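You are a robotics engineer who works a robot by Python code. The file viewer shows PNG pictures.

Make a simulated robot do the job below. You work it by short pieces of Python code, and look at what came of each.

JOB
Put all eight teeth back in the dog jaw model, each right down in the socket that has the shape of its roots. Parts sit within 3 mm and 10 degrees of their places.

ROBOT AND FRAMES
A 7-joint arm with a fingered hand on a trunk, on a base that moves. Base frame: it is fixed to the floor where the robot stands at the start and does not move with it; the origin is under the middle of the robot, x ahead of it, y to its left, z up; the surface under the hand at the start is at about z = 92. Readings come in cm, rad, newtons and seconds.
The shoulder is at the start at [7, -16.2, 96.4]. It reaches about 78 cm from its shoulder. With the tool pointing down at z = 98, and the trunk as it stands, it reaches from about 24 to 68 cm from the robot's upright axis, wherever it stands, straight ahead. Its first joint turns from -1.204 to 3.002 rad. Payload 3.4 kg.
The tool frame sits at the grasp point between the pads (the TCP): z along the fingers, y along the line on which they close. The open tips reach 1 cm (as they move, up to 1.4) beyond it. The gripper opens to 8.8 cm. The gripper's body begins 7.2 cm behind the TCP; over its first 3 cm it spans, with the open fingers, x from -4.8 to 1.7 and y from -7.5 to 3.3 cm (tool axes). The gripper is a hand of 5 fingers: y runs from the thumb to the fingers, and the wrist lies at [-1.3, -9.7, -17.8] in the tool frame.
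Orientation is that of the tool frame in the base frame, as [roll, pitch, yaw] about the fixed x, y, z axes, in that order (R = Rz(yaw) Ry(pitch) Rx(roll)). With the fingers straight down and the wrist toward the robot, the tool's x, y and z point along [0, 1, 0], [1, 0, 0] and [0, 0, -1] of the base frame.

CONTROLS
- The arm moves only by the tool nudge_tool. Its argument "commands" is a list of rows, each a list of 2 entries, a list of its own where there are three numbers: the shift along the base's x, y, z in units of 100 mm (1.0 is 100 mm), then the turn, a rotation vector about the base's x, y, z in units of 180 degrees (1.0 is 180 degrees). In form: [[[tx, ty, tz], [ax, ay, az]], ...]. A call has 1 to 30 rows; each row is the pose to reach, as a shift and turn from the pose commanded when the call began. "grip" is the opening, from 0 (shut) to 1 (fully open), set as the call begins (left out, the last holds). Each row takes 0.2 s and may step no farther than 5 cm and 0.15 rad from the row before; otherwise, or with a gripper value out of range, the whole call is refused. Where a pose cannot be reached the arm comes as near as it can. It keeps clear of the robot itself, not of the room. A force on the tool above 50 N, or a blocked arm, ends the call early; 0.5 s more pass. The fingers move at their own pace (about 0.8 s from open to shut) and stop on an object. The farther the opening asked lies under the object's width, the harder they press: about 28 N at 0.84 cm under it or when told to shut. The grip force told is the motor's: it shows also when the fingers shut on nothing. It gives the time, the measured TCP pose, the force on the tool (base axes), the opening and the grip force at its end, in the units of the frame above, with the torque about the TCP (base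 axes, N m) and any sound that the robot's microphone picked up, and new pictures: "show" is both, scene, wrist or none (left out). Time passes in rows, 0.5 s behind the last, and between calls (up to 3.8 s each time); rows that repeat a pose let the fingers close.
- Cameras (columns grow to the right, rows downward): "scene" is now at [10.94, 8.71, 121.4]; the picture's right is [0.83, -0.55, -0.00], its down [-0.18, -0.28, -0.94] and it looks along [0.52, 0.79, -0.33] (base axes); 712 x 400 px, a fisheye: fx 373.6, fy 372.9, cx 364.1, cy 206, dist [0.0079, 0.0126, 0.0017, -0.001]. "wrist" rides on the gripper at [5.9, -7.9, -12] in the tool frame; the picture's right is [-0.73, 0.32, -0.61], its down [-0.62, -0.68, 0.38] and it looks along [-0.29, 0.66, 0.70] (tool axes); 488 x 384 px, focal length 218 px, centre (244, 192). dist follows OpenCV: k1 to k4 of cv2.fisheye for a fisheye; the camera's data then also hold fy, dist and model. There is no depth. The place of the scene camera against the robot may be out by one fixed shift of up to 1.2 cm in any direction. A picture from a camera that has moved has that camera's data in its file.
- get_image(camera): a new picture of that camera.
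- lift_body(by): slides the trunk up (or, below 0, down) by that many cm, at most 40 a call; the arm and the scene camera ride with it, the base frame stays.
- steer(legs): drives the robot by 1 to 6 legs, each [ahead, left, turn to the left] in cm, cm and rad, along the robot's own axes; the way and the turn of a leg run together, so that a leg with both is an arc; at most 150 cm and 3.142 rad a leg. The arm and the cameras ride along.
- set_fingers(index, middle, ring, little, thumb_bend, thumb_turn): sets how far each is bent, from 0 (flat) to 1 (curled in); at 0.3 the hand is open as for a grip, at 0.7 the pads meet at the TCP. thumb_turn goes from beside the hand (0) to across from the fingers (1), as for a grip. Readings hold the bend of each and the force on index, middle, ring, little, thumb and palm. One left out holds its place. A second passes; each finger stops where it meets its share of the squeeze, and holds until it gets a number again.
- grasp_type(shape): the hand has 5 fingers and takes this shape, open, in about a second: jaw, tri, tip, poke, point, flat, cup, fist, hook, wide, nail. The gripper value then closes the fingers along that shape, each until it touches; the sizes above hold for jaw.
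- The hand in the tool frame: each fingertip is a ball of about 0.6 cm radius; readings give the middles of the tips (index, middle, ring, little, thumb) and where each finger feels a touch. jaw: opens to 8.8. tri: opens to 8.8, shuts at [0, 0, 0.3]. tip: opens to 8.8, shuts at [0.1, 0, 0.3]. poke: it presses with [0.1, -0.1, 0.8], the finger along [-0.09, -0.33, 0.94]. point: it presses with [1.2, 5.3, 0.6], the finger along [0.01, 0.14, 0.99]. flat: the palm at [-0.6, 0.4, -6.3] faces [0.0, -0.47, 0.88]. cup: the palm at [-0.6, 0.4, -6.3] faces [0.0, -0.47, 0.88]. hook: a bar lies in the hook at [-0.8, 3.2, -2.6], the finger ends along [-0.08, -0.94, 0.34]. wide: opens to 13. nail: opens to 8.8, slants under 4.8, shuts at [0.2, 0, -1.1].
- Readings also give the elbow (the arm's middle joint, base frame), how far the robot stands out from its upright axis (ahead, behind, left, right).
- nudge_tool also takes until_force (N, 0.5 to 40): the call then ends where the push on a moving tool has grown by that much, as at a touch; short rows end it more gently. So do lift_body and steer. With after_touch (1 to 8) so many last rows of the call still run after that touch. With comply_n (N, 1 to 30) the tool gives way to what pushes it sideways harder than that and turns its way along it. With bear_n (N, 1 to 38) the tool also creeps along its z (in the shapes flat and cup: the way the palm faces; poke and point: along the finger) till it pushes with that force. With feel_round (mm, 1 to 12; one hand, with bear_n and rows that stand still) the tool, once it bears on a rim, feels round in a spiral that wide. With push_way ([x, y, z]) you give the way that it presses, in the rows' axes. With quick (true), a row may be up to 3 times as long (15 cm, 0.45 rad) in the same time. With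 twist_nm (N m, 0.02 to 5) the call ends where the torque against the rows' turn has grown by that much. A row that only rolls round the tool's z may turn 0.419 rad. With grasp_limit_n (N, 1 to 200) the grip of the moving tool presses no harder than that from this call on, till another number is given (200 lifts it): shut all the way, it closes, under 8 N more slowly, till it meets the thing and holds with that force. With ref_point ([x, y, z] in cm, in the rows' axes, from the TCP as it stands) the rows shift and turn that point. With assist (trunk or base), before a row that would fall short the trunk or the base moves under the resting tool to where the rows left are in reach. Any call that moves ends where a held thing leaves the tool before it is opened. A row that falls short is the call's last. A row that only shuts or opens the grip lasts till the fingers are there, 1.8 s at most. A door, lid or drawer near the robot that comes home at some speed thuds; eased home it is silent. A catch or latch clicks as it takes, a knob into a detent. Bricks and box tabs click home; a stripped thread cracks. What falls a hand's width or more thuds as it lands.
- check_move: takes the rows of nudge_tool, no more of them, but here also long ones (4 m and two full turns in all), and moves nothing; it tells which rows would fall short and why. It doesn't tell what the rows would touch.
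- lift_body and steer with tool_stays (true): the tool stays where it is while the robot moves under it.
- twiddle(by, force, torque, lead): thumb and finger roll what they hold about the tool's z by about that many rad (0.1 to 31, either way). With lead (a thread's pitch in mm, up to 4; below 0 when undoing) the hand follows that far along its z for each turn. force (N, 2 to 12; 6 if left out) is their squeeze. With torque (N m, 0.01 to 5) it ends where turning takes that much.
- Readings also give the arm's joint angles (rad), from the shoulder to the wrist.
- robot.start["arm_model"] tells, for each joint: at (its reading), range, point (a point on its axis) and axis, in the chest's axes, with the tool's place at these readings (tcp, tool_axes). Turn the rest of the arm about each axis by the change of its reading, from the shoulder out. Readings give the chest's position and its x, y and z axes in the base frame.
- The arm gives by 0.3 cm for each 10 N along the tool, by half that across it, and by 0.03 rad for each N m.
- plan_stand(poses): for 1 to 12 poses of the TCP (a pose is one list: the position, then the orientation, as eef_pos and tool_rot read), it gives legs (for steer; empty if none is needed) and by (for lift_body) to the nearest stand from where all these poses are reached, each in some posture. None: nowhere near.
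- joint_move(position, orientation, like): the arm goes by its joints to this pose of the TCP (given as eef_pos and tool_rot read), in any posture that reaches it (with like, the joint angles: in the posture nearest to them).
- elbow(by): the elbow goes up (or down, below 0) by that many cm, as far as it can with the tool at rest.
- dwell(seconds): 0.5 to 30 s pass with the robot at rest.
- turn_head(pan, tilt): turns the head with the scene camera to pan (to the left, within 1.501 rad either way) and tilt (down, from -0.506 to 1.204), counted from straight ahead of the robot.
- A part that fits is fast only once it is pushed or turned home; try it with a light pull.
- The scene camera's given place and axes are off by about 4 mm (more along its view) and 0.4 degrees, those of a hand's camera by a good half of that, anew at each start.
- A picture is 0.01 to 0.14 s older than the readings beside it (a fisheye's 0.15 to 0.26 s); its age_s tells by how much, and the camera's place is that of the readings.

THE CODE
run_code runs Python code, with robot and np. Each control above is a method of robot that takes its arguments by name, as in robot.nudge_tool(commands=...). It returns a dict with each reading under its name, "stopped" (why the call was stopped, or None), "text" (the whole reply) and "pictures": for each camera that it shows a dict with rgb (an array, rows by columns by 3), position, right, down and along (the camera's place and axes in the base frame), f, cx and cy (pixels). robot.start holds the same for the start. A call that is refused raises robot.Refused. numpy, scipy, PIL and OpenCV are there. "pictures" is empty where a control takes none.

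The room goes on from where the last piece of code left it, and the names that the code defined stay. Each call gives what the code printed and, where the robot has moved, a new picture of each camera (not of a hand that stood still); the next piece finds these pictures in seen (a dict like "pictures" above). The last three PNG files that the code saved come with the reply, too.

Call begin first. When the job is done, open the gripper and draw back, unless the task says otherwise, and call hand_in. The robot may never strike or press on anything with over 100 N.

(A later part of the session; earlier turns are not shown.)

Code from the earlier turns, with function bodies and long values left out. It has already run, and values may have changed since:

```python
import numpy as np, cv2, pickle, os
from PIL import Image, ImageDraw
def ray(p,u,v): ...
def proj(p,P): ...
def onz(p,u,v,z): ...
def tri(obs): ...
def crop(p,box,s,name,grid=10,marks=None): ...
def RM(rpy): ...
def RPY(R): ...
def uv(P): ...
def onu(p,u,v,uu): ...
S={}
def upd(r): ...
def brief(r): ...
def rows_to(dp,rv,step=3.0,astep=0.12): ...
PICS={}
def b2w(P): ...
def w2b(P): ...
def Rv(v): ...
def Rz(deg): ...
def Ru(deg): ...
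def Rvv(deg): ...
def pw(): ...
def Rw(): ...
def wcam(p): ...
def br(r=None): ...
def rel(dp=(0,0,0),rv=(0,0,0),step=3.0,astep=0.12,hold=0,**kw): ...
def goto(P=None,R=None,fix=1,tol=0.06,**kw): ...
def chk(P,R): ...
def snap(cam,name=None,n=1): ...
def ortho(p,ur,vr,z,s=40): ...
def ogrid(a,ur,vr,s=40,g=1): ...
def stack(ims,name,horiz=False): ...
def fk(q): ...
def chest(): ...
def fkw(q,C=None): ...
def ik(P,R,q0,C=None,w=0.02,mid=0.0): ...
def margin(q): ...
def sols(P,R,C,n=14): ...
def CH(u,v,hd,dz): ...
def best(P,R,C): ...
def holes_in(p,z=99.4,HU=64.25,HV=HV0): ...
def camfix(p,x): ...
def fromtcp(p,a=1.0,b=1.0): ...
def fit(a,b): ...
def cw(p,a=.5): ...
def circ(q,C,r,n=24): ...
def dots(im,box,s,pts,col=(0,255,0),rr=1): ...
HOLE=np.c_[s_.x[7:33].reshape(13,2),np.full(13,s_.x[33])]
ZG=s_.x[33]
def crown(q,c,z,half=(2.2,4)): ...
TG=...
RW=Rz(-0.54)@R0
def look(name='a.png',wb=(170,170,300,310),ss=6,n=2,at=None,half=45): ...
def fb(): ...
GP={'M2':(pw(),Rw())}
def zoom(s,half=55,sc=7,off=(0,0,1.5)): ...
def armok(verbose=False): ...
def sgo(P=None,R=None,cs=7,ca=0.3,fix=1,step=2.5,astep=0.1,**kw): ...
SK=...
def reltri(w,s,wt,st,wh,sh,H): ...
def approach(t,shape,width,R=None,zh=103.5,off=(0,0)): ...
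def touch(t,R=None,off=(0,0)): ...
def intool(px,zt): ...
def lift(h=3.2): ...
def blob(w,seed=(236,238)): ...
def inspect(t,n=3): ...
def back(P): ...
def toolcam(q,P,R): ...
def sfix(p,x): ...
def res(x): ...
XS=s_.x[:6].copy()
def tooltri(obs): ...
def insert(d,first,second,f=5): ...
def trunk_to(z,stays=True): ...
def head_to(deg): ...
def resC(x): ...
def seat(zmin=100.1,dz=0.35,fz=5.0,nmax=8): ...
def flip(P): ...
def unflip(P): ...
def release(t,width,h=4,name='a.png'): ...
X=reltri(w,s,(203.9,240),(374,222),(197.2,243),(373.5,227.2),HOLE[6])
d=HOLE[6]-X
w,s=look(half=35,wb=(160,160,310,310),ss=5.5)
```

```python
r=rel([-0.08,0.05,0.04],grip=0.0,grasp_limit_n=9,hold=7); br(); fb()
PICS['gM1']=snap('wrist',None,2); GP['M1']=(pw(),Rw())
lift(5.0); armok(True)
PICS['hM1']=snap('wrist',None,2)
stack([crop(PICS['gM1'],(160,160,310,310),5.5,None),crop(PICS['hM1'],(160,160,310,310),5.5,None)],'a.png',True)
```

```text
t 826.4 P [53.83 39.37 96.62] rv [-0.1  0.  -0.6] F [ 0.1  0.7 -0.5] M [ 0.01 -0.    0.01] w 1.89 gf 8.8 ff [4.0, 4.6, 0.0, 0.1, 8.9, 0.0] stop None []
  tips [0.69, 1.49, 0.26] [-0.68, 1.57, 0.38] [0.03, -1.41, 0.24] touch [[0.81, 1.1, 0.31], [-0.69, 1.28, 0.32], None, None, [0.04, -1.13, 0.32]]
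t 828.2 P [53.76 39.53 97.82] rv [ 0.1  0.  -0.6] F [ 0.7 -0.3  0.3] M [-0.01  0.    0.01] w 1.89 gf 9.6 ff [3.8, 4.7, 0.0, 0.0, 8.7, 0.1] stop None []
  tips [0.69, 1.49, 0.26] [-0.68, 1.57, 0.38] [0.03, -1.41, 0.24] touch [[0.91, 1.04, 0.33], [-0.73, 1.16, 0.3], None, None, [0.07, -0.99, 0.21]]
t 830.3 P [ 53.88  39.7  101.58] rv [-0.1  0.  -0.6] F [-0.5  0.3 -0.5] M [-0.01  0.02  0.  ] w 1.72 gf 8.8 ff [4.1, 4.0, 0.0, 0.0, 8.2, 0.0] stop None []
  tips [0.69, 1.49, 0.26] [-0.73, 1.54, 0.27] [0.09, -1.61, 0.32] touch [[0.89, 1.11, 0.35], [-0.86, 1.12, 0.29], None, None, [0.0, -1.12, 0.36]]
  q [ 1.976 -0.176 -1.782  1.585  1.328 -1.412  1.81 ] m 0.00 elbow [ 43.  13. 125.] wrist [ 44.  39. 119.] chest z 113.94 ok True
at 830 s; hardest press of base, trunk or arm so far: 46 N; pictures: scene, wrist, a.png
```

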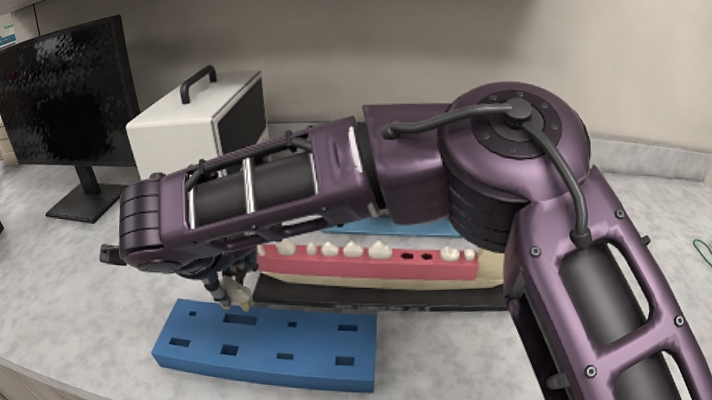

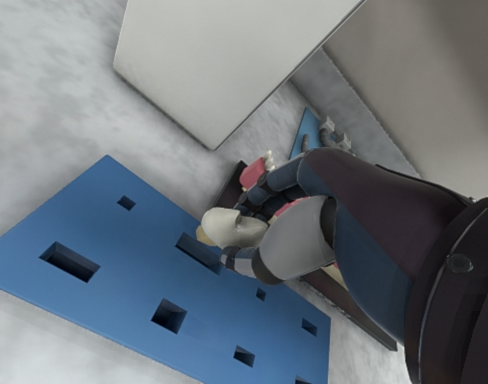

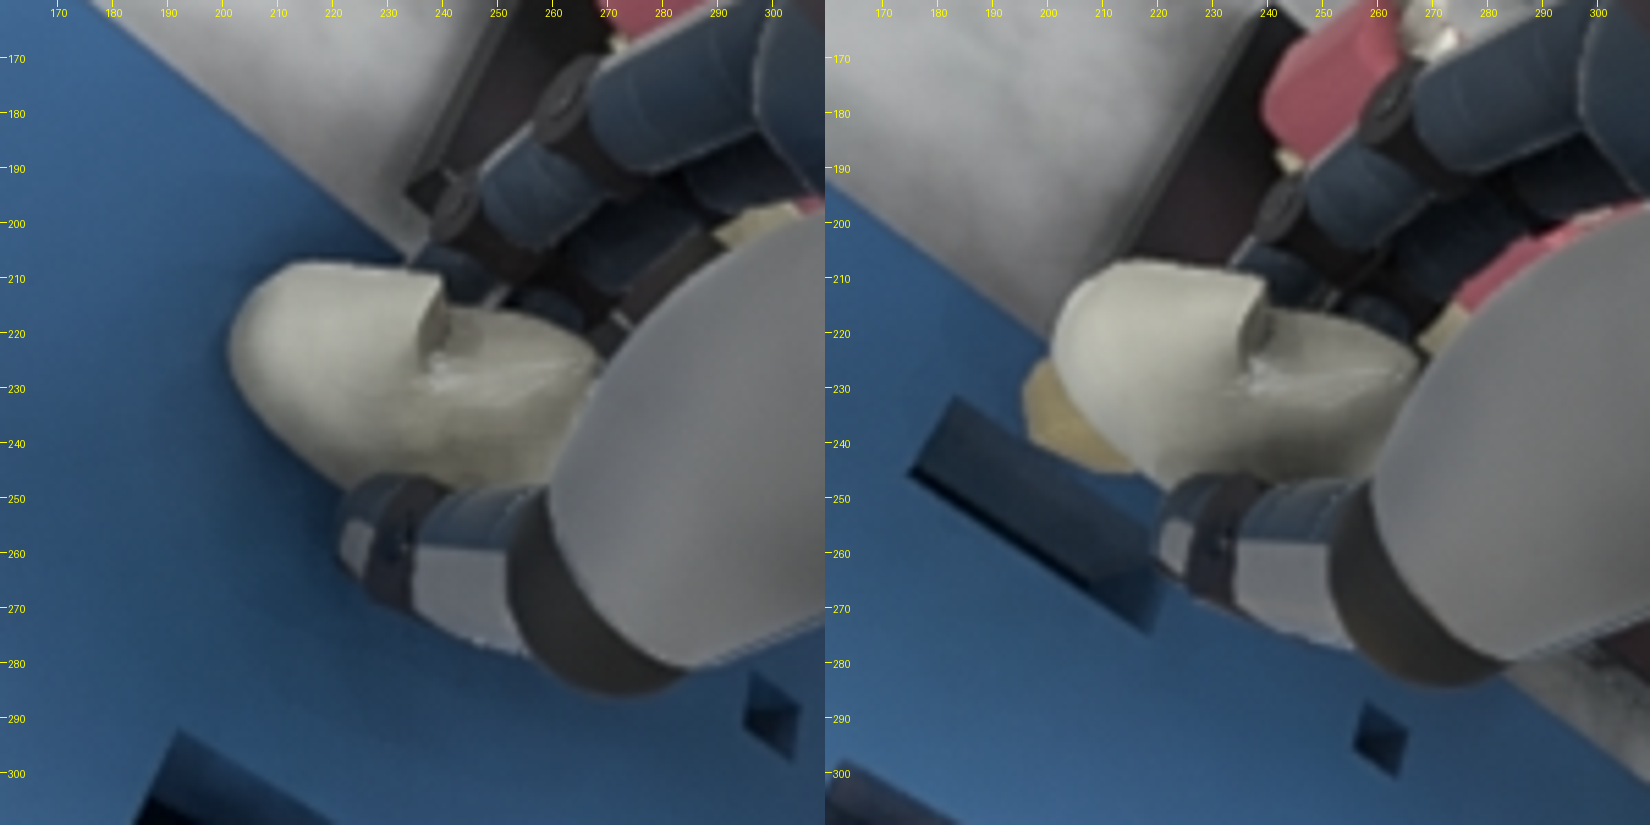

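```python
goto([53.7,37,103.5],RW,fix=0,step=1.2); sgo([53,28,107],RW,fix=0); trunk_to(109); fb()
inspect('M1')
stack([zoom(PICS['iM1a'],75,5),zoom(PICS['iM1b'],75,5)],'c.png',True)
```

```text
tips [0.69, 1.49, 0.26] [-0.73, 1.54, 0.27] [-0.01, -1.55, 0.3] touch [[0.8, 1.19, 0.34], [-0.85, 1.21, 0.22], None, None, [0.06, -1.11, 0.3]]
t 847.1 P [ 39.08  23.05 129.55] rv [78.8 37.3 39.8] F [-1.2  0.6 -0.6] M [-0.01  0.04  0.  ] w 1.84 gf 8.6 ff [4.0, 4.5, 0.1, 0.0, 8.4, 0.0] stop None []
  q [ 1.641  0.735 -0.852  1.946  2.55  -0.852  1.082] m 0.31 elbow [ 40. -14. 113.] wrist [ 46.   4. 130.] chest z 109.21 ok True
  tips [0.79, 1.5, 0.35] [-0.73, 1.54, 0.27] [0.03, -1.59, 0.2] touch [[0.89, 1.13, 0.33], [-0.81, 1.18, 0.35], None, None, [0.0, -1.1, 0.36]]
at 847 s; hardest press of base, trunk or arm so far: 46 N; pictures: scene, wrist, a.png, c.png
```

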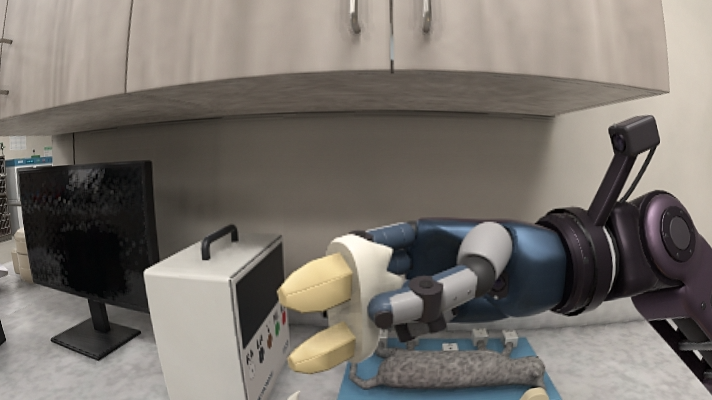

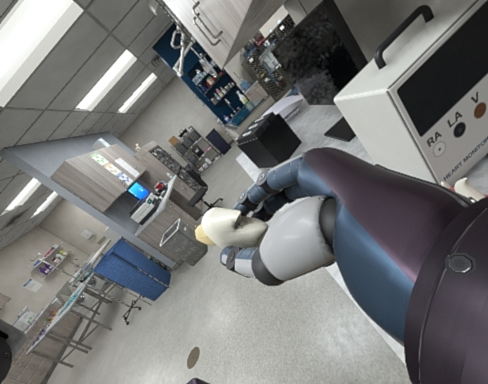

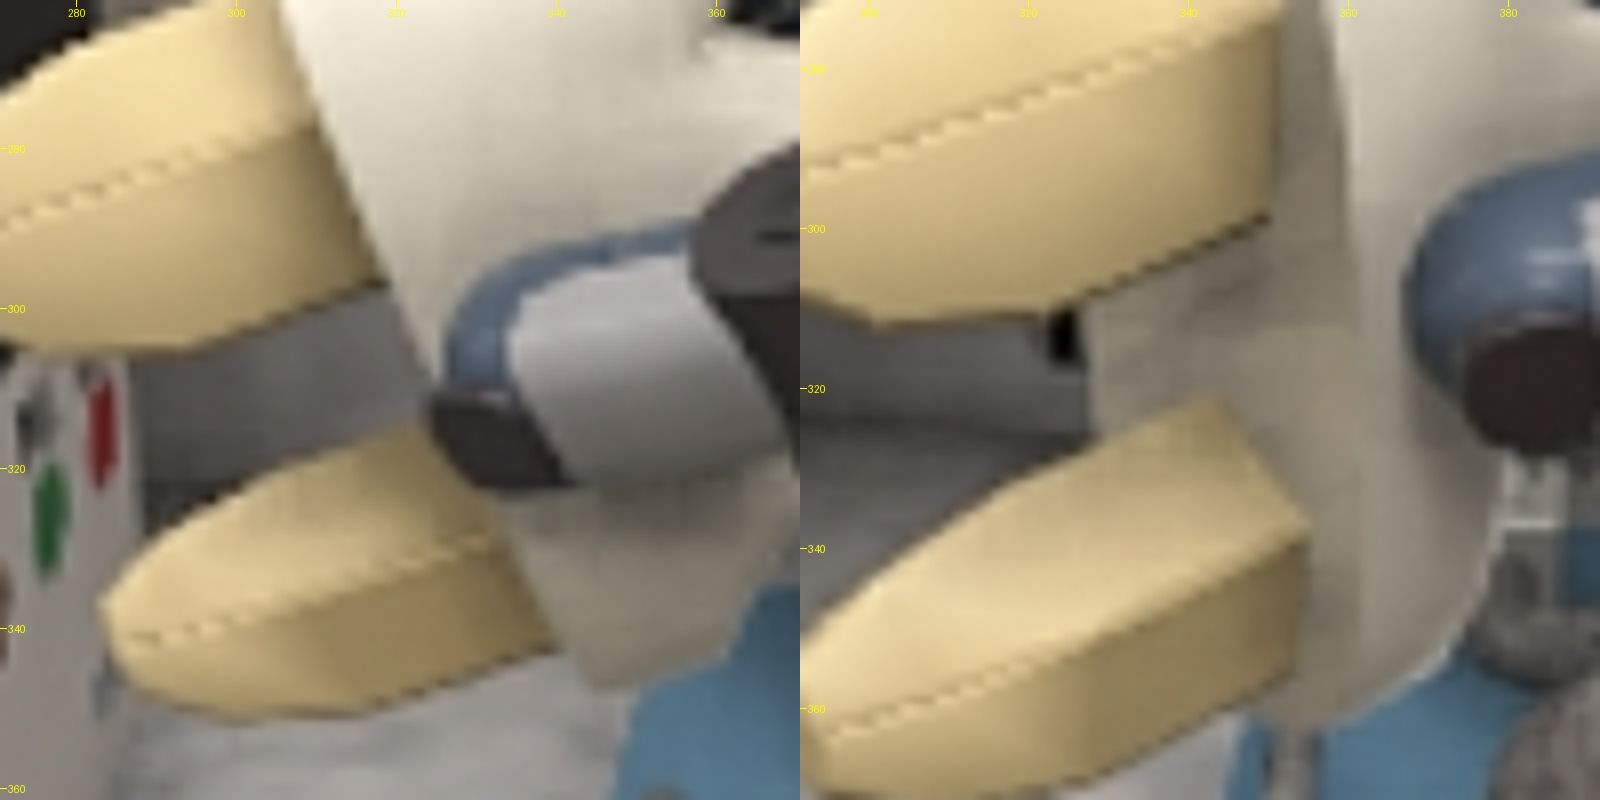

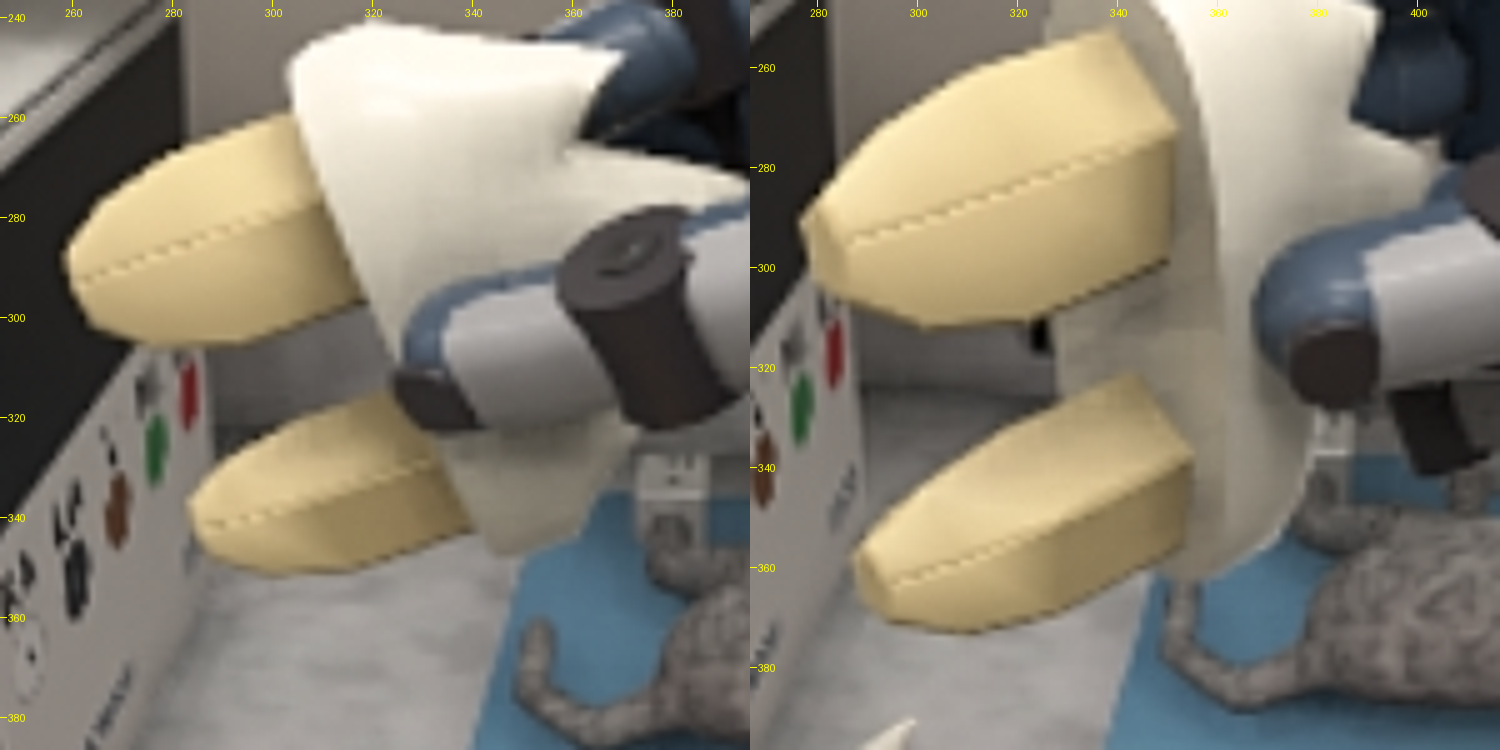

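```python
back([59,16,108.5])
goto([64.3,15.15,107.3],RW,step=1.5,fix=0)
goto([64.3,15.15,104.1],RW,step=0.7,until_force=4); br(); fb(); armok(True)
w,s=look(half=35,wb=(160,170,300,310))
```

```text
t 859.3 P [ 58.98  16.06 108.55] rv [-0.2 -0.1 -0.3] F [-0.7 -0.8 -1.1] M [ 0.01 -0.    0.02] w 1.67 gf 8.7 ff [4.1, 4.1, 0.0, 0.1, 7.9, 0.0] stop None []
  q [ 2.393  0.489 -2.023  1.85   1.62  -1.18   1.314] m 0.23 elbow [ 36.  -7. 129.] wrist [ 49.  15. 126.] chest z 108.87 ok True
  tips [0.76, 1.47, 0.28] [-0.8, 1.52, 0.29] [0.03, -1.58, 0.3] touch [[0.91, 1.03, 0.29], [-0.8, 1.16, 0.33], None, None, [0.05, -1.09, 0.27]]
t 863.2 P [ 64.05  15.19 104.06] rv [ 0.   0.1 -0.4] F [ 0.6  0.9 -0.9] M [ 0.02 -0.04  0.03] w 1.81 gf 6.2 ff [2.6, 3.2, 0.0, 0.0, 5.7, 0.1] stop None []
  tips [0.76, 1.47, 0.28] [-0.75, 1.61, 0.41] [-0.02, -1.62, 0.22] touch [[0.89, 1.14, 0.29], [-0.83, 1.25, 0.47], None, None, [0.08, -1.14, 0.28]]
  q [ 2.236  0.471 -2.053  1.716  1.515 -1.105  1.255] m 0.31 elbow [ 39.  -7. 126.] wrist [ 54.  14. 122.] chest z 108.87 ok True
at 863 s; hardest press of base, trunk or arm so far: 46 N; pictures: scene, wrist, a.png
```

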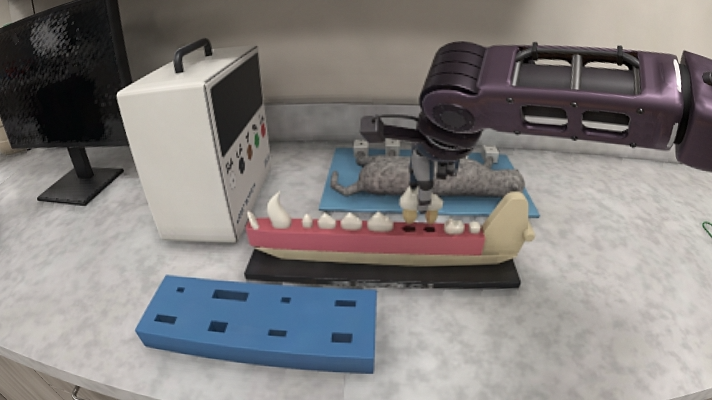

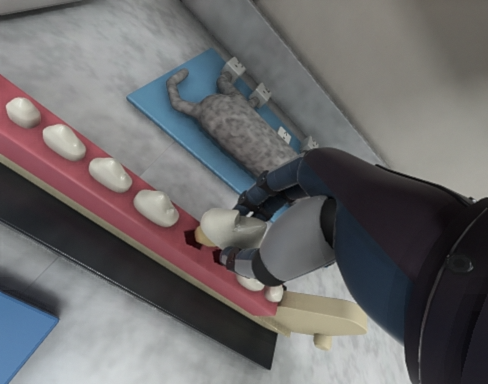

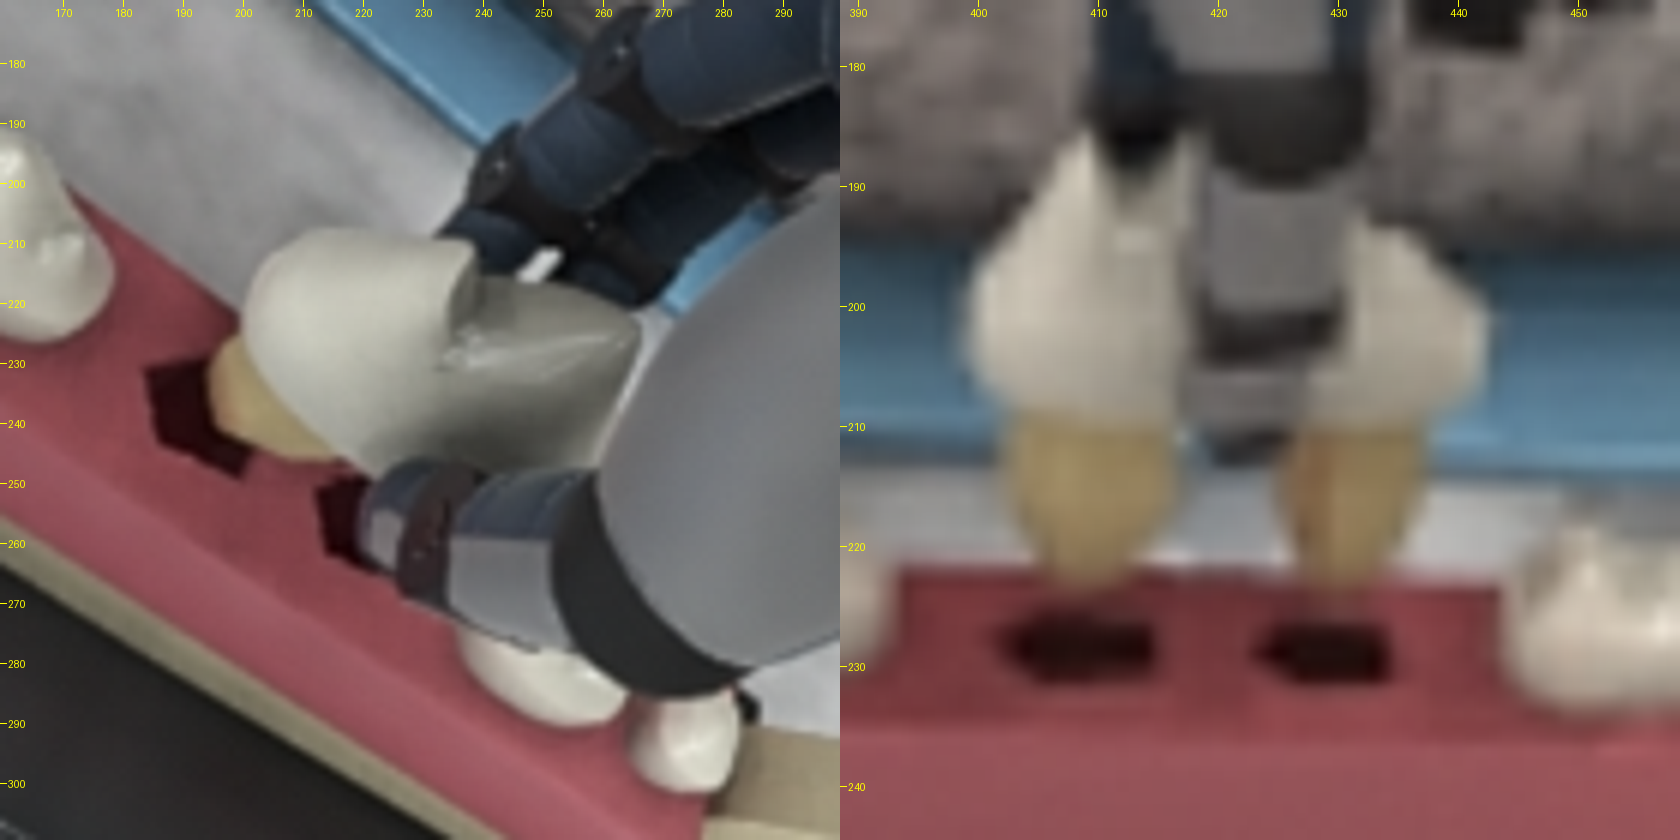

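```python
X=reltri(w,s,(198,236.5),(409.2,222.6),(193,238.7),(408.8,228.5),HOLE[8])
d=HOLE[8]-X; print('in tool',Rw().T@(X-pw()))
if np.abs(d[:2]).max()<0.4:
    r=rel([d[0],d[1],-0.25],step=0.3); br()
    r=rel([0,0,-2.2],step=0.18,until_force=3.5); br()
    if not r['stopped']: seat(zmin=100.25,fz=4)
w,s=look(half=35,wb=(160,170,300,310))
```

```text
hole px resid [ 1.5 -0.8] [3.1 4.2] tip-hole [-0.15  0.05  1.15] [array([0.1, 0.1]), array([-0.,  0.])]
in tool [1.408 0.136 3.781]
t 863.8 P [ 64.35  15.13 103.9 ] rv [ 0.   0.1 -0.4] F [-0.3 -0.7 -0.9] M [-0.   -0.02 -0.01] w 1.81 gf 6.2 ff [2.6, 3.3, 0.0, 0.0, 5.6, 0.0] stop None []
t 866.9 P [ 64.32  15.22 101.57] rv [ 0.   0.1 -0.4] F [ 1.3 -0.1  0. ] M [ 0.01 -0.05 -0.04] w 1.81 gf 6.3 ff [2.9, 3.4, 0.0, 0.0, 5.3, 0.1] stop None []
t 868.4 P [ 64.34  15.16 101.32] rv [-0.  -0.  -0.5] F [1.  1.5 0.2] M [ 0.01 -0.02  0.01] w 1.81 gf 6.4 ff [3.0, 3.3, 0.0, 0.0, 5.2, 0.0] stop None []
t 870.0 P [ 64.34  15.23 100.89] rv [-0.  -0.  -0.5] F [0.1 1.2 0.1] M [ 0.   -0.03  0.  ] w 1.81 gf 6.3 ff [2.7, 3.1, 0.0, 0.0, 5.5, 0.1] stop None []
t 871.7 P [ 64.32  15.26 100.62] rv [-0.  -0.  -0.5] F [-0.4  0.3 -0.6] M [ 0.02  0.04 -0.03] w 1.77 gf 6.0 ff [2.5, 2.9, 0.0, 0.1, 5.5, 0.0] stop None []
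t 873.1 P [ 64.36  15.12 100.35] rv [-0.  -0.  -0.5] F [ 0.  -0.4  0.5] M [-0.02  0.   -0.02] w 1.78 gf 6.6 ff [2.6, 3.1, 0.1, 0.0, 5.5, 0.0] stop None []
t 874.7 P [ 64.36  15.2  100.22] rv [ 0.1 -0.1 -0.4] F [0.8 0.4 2.9] M [-0.01 -0.02  0.04] w 1.88 gf 9.2 ff [4.4, 5.1, 0.0, 0.1, 8.8, 0.0] stop None []
  tips [0.71, 1.41, 0.31] [-0.7, 1.47, 0.32] [-0.02, -1.57, 0.18] touch [[0.77, 1.11, 0.31], [-0.67, 1.08, 0.3], None, None, [-0.06, -1.25, 0.19]]
at 875 s; hardest press of base, trunk or arm so far: 46 N; pictures: scene, wrist, a.png
```

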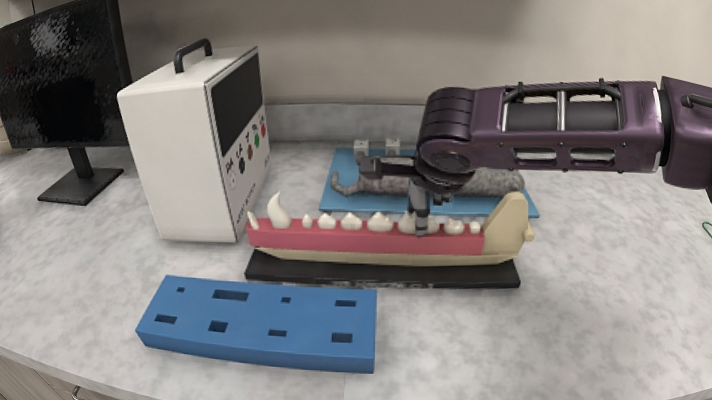

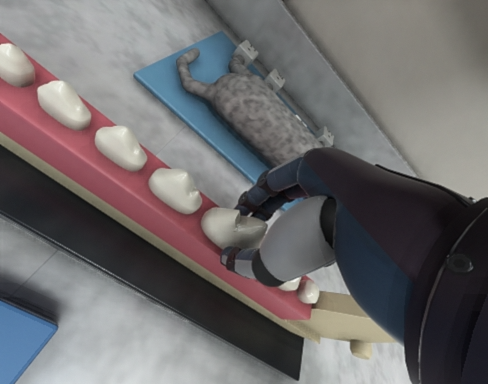

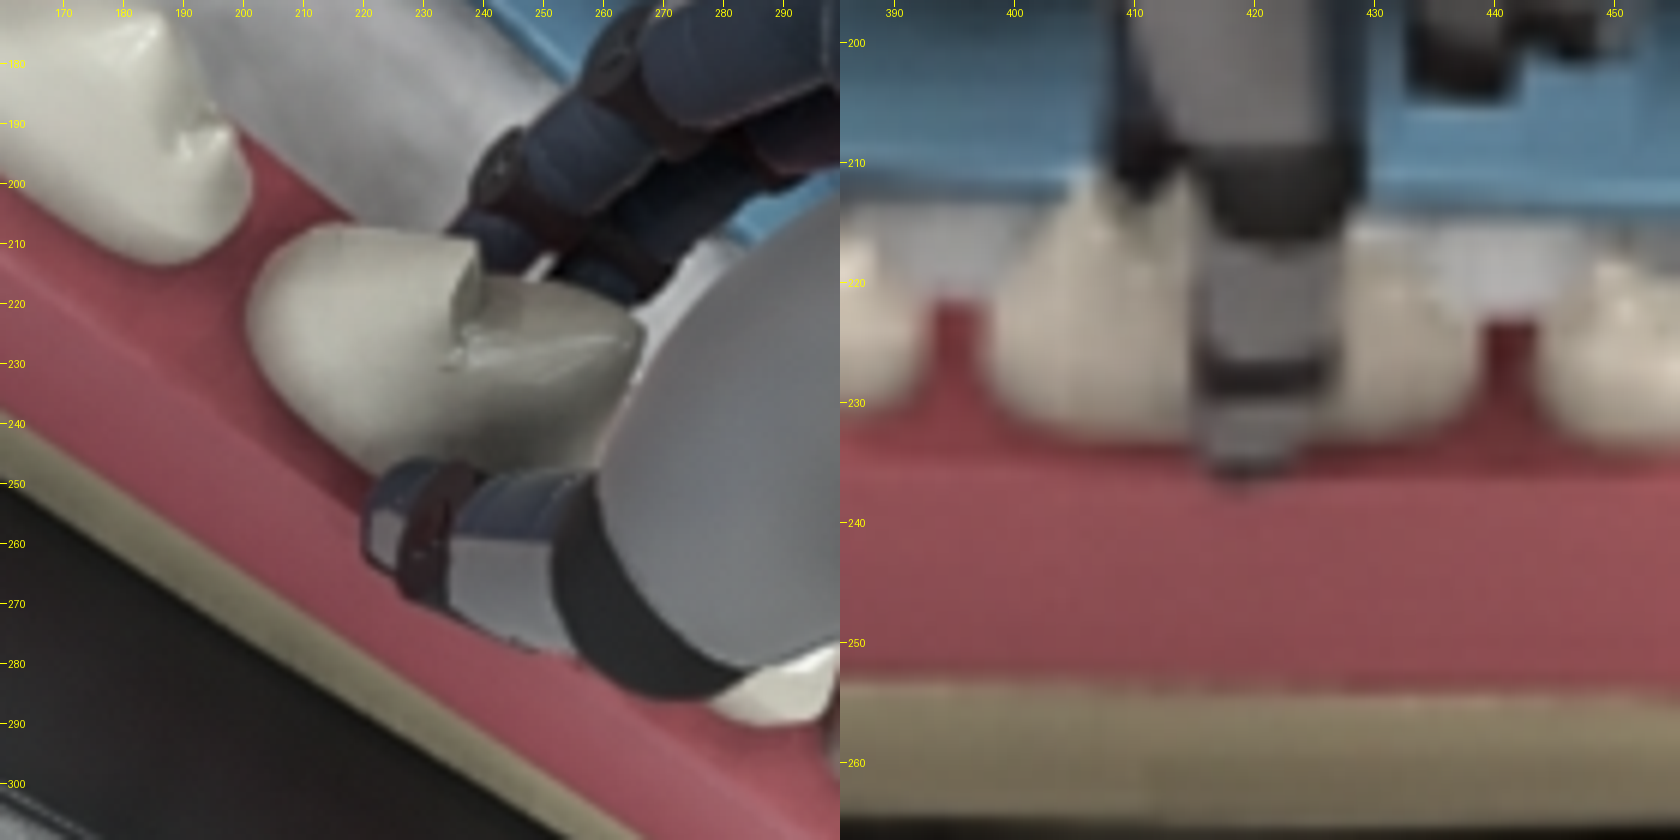

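```python
r=rel([0,0,-0.2],step=0.07,until_force=6); br()
w,s=release('M1',3.8,h=6,name='b.png')
PICS['e0']=w
for k,P in enumerate(([62,10,108],[68,12,108],[68,20,108],[68,27,108.5],[60,27,108],[58,19,108])):
    sgo(P,RW,fix=0); snap('wrist','e%d'%(k+1),3)
ur=(61,68);vr=(4,41)
stack([ogrid(ortho(cw(PICS[n]),ur,vr,ZG+0.55,40),ur,vr,40) for n in ('e2','e3','e4')],'a.png')
```

```text
t 875.5 P [ 64.36  15.2  100.2 ] rv [ 0.1 -0.2 -0.4] F [ 0.9 -0.   6.7] M [-0.01  0.02 -0.06] w 1.95 gf 9.2 ff [5.7, 5.1, 0.1, 0.1, 9.0, 0.1] stop None []
t 877.0 P [ 64.27  15.24 100.04] rv [ 0.   0.1 -0.5] F [ 0.  -0.3 -0.4] M [-0.04 -0.02 -0.01] w 3.89 gf 0.1 ff [0.0, 0.1, 0.0, 0.0, 0.0, 0.0] stop None []
t 879.9 P [ 64.37  15.2  106.19] rv [ 0.   0.1 -0.5] F [-0.2 -0.1  0.2] M [-0.02  0.05 -0.01] w 3.89 gf 0.0 ff [0.1, 0.0, 0.0, 0.0, 0.1, 0.0] stop None []
at 889 s; hardest press of base, trunk or arm so far: 46 N; pictures: scene, wrist, b.png, a.png
```

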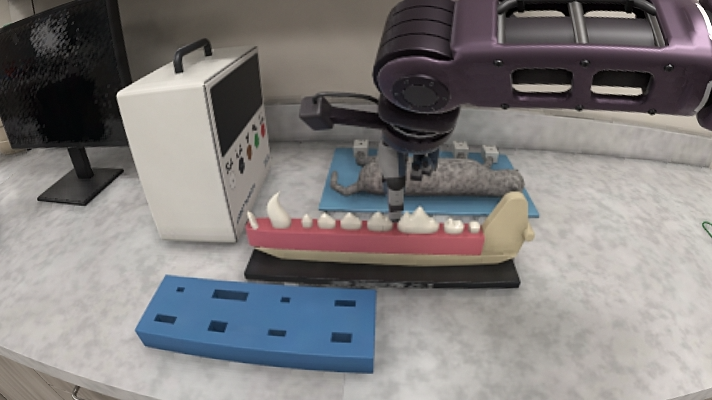

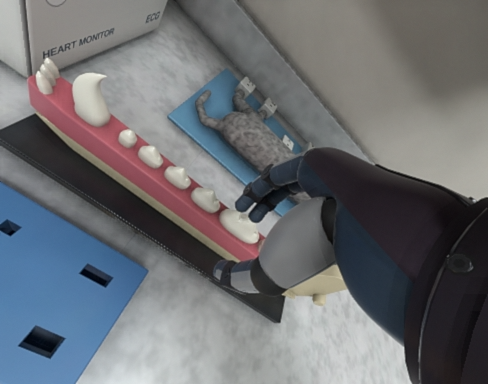

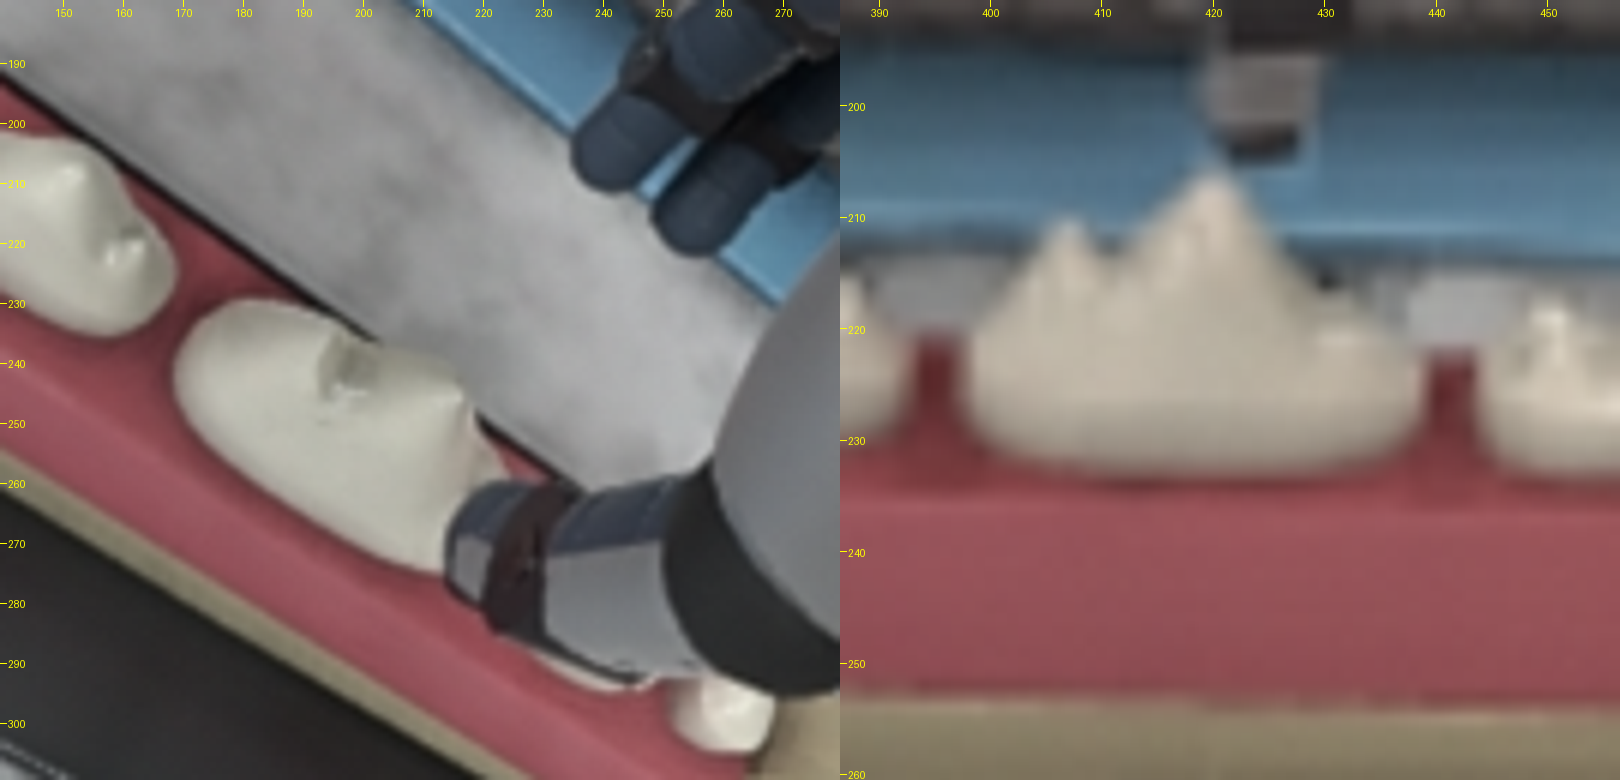

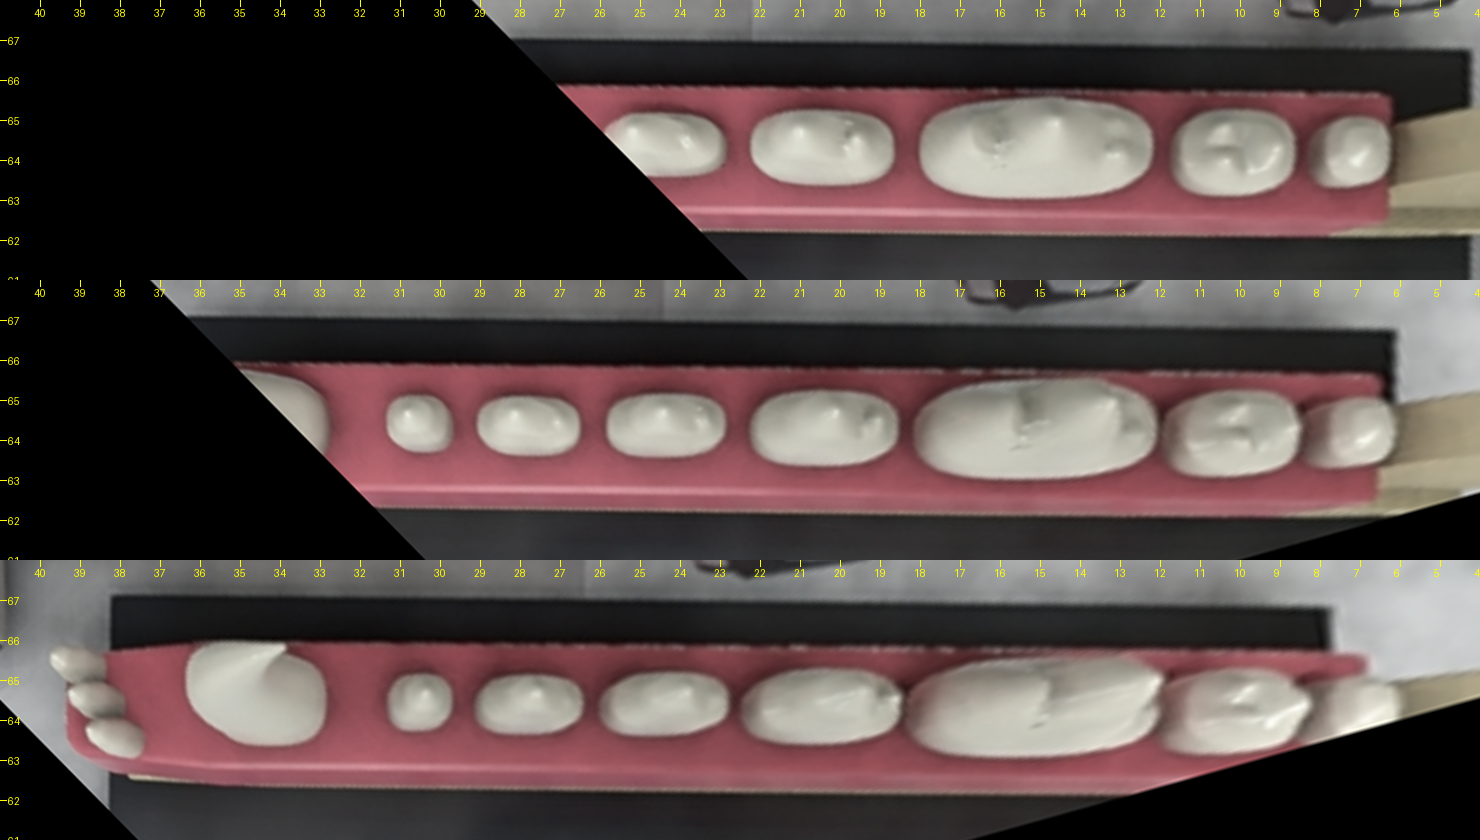

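```python
sgo([52,2,110],Rvv(-15)@RW,fix=0); armok(True)
for z in (101,94,88):
    trunk_to(z); br(); armok(True)
    e=b2w(S['r']['elbow'])
    if e[2]<112 or margin(np.array(S['r']['joint angles']))<0.05: break
robot.turn_head(pan=0.0,tilt=0.25)
s=snap('scene','low',6); print(s['position'])
c0=proj(s,[64.4,40,100]); c1=proj(s,[64.4,3,100]); print(c0,c1)
mid=(c0[0]+c1[0])/2
stack([crop(s,(c0[0],c0[1]-55,mid+10,c0[1]+25),8,None,20),crop(s,(mid-10,c0[1]-45,c1[0],c0[1]+25),8,None,20)],'a.png')
```

```text
q [ 2.67   1.087 -2.149  2.344  1.346 -1.222  1.276] m 0.17 elbow [ 25. -21. 123.] wrist [ 38.   1. 124.] chest z 108.71 ok True
t 895.0 P [ 52.22   1.94 110.1 ] rv [  0.4 -14.9  -0.6] F [-0.1  0.1  0.8] M [0.03 0.   0.04] w 3.89 gf 0.1 ff [0.0, 0.0, 0.0, 0.1, 0.0, 0.0] stop None []
  q [ 2.766  1.007 -2.059  2.142  1.571 -1.286  1.103] m 0.13 elbow [ 24. -20. 118.] wrist [ 38.   1. 125.] chest z 101.43 ok True
t 896.9 P [ 52.12   1.88 109.9 ] rv [  0.4 -14.9  -0.6] F [-0.1 -0.3 -0.1] M [-0.01  0.01 -0.02] w 3.89 gf 0.1 ff [0.0, 0.1, 0.0, 0.1, 0.0, 0.0] stop None []
  q [ 2.826  0.902 -1.993  1.887  1.731 -1.37   0.929] m 0.04 elbow [ 24. -18. 114.] wrist [ 38.   1. 125.] chest z 93.84 ok True
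[ 24.472  20.761 119.9  ]
[209.118 281.88 ] [505.568 281.495]
at 898 s; hardest press of base, trunk or arm so far: 46 N; pictures: scene, wrist, a.png
```

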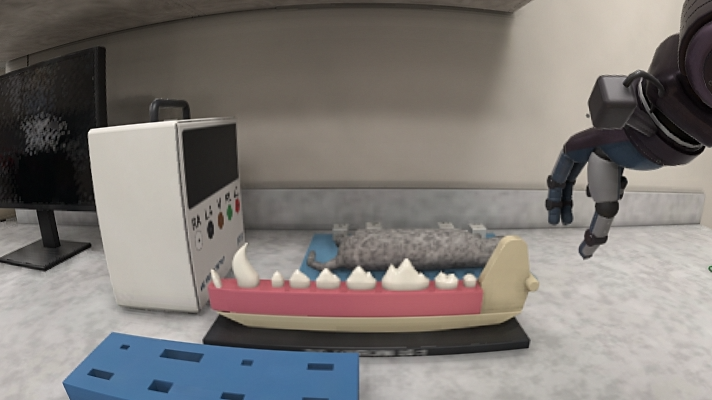

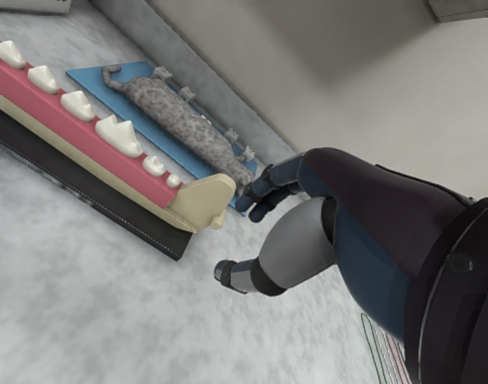

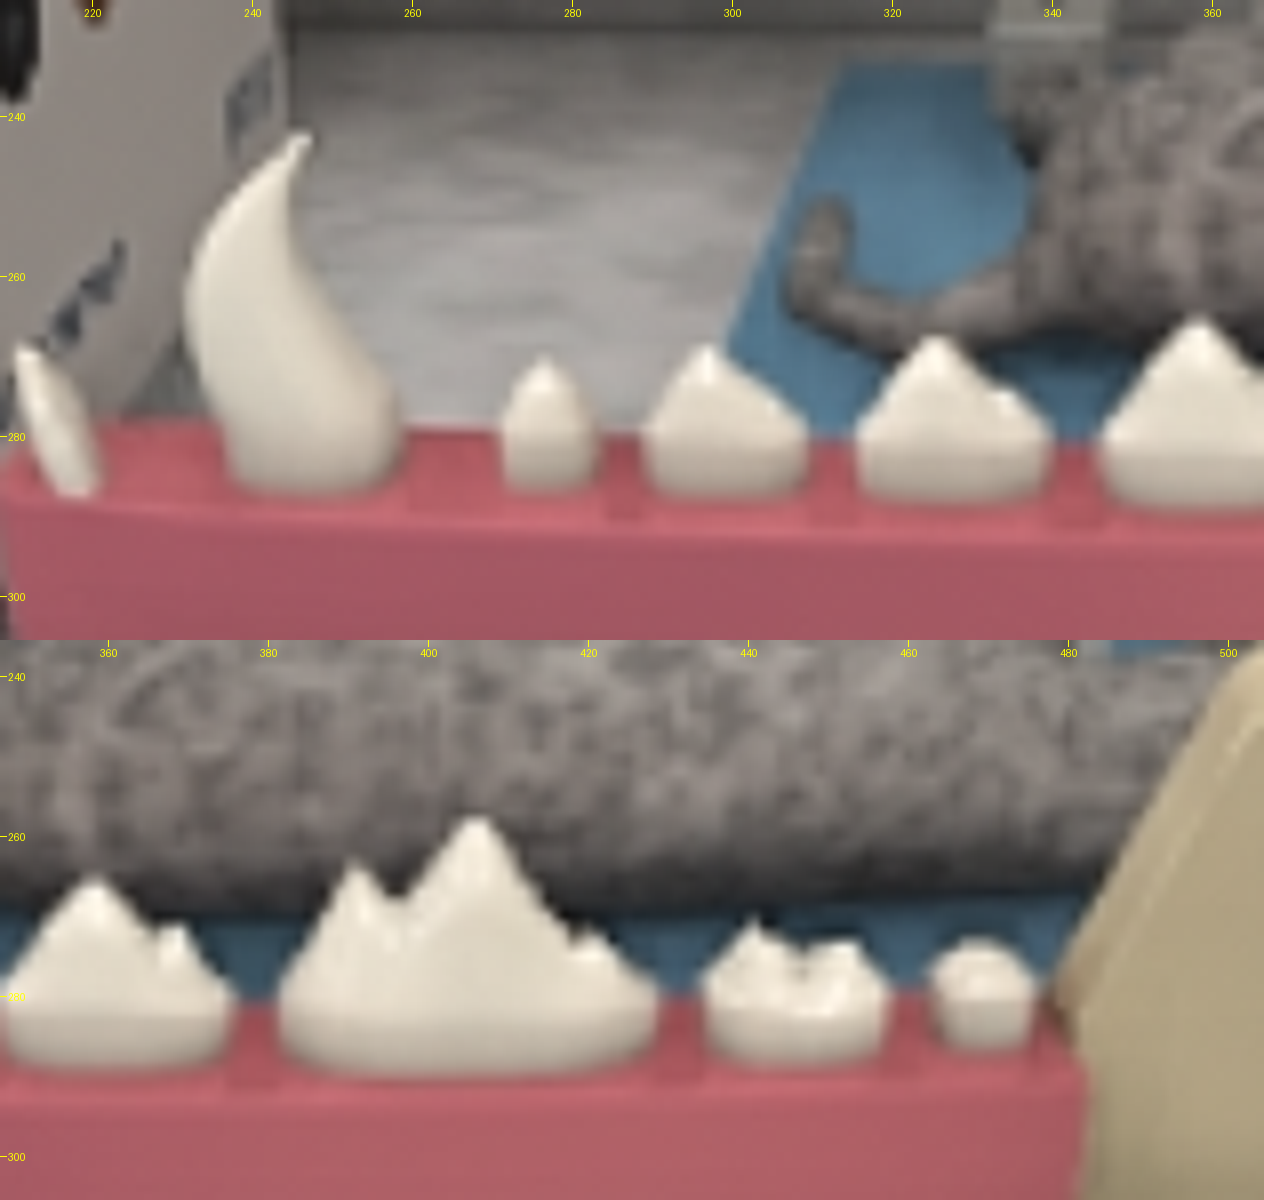

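```python
ims=[]
for n in ('e5','e6'):
    q=cw(PICS[n]); c_=proj(q,[64.45,33.7,ZG+5.55]); print(n,c_)
    ims.append(crop(q,(c_[0]-35,c_[1]-20,c_[0]+25,c_[1]+40),8,None,10,marks=[c_]))
# base front edge of each crown in the low view, against where a seated crown's would be
sl=PICS['low']; q=sfix(sl,XS)
edge={'C':(247,287.3),'P1':(277,287.2),'P2':(299.5,288),'P3':(327.5,288.8),'P4':(361,289.6),'M1':(405,290.3),'M2':(446,288.8),'M3':(469.5,286.6)}
gum={'C':(245,290.5),'P1':(274,291.7),'P2':(297,292.3),'P3':(326,292.8),'P4':(361,293),'M1':(405,292.6),'M2':(447,291.4),'M3':(472,290.4)}
hw={'C':1.1,'P1':.75,'P2':.69,'P3':.82,'P4':.9,'M1':1.25,'M2':1.05,'M3':.84}
for t in edge:
    b=onu(q,*edge[t],SK[t][0]-0.86*hw[t]) if False else None
    d=ray(q,*edge[t]); o=q['position']; b=o+d*(SK[t][0]-0.87*hw[t]-o[0])/d[0]
    d=ray(q,*gum[t]); g=o+d*(SK[t][0]-1.55-o[0])/d[0]
    print(t,'crown base above gum (cm): %.2f'%(b[2]-g[2]))
stack(ims,'a.png',True)
trunk_to(103); sgo([48,8,112],Rvv(-8)@RW,fix=0)
upd(robot.grasp_type(shape='jaw')); r=rel(grip=1.0,grasp_limit_n=200,hold=4); br(); armok(True)
r=robot.turn_head(pan=1.45,tilt=0.9); st=wcam(r['pictures']['scene']); Image.fromarray(st['rgb']).save('b.png')
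r=robot.turn_head(pan=0.25,tilt=0.5)
```

```text
e5 [177.331 157.38 ]
e6 [106.805  77.779]
C crown base above gum (cm): 0.15
P1 crown base above gum (cm): 0.16
P2 crown base above gum (cm): 0.10
P3 crown base above gum (cm): 0.11
P4 crown base above gum (cm): 0.06
M1 crown base above gum (cm): 0.07
M2 crown base above gum (cm): 0.03
M3 crown base above gum (cm): 0.11
t 904.0 P [ 48.14   8.   111.87] rv [ 0.2 -8.1 -0.1] F [-1.3  0.3  0.3] M [ 0.01  0.01 -0.02] w 8.74 gf 0.0 ff [0.0, 0.0, 0.0, 0.1, 0.0, 0.0] stop None []
  q [ 2.803  0.827 -1.986  2.142  1.784 -1.346  1.227] m 0.07 elbow [ 24. -16. 124.] wrist [ 36.   7. 128.] chest z 102.72 ok True
at 908 s; hardest press of base, trunk or arm so far: 46 N; pictures: scene, wrist, a.png, b.png
```

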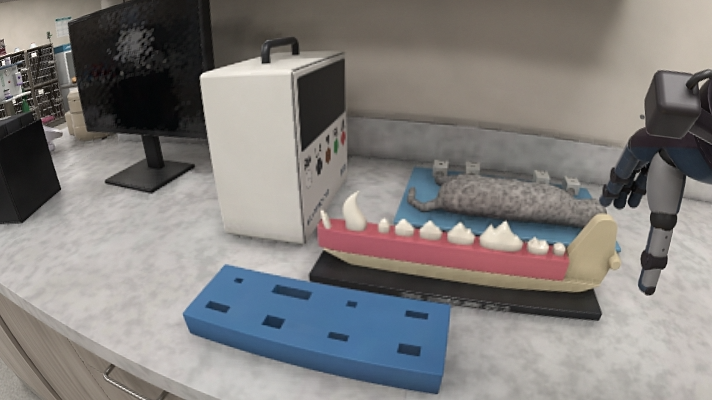

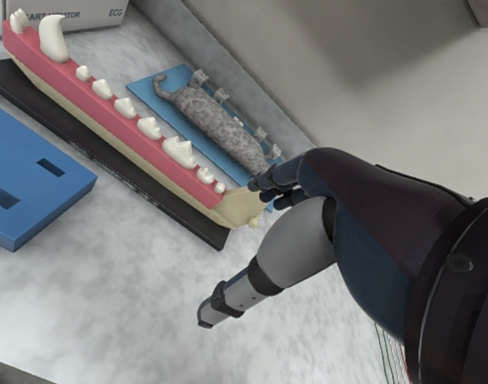

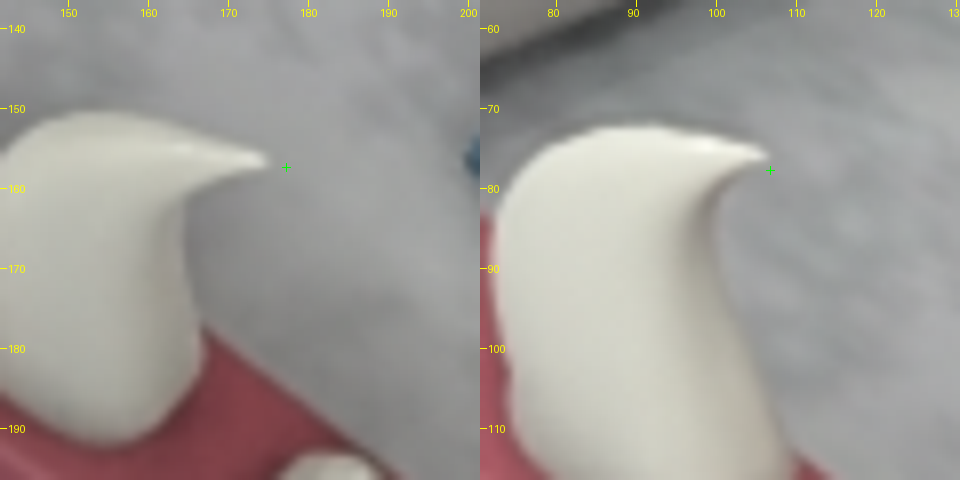

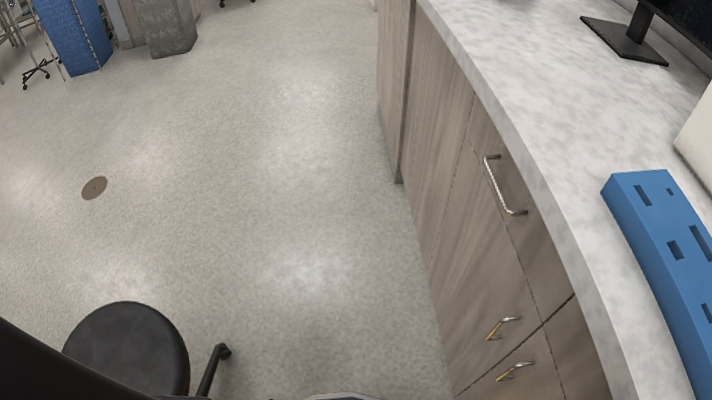

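```python
print('caster now',w2b(onz(st,222,351,2)),'was [-42.4 58.7]')
w=snap('wrist',None,2); print('block corner now',onz(cw(w),97,178,95.4),'was [55.97 20.92]')
```

```text
caster now [-43.128  59.695   2.   ] was [-42.4 58.7]
block corner now [55.934 20.661 95.4  ] was [55.97 20.92]
at 908 s; hardest press of base, trunk or arm so far: 46 N; pictures: none, as the robot has not moved
```

Request:
hand_in()

```text
Handed in.
```

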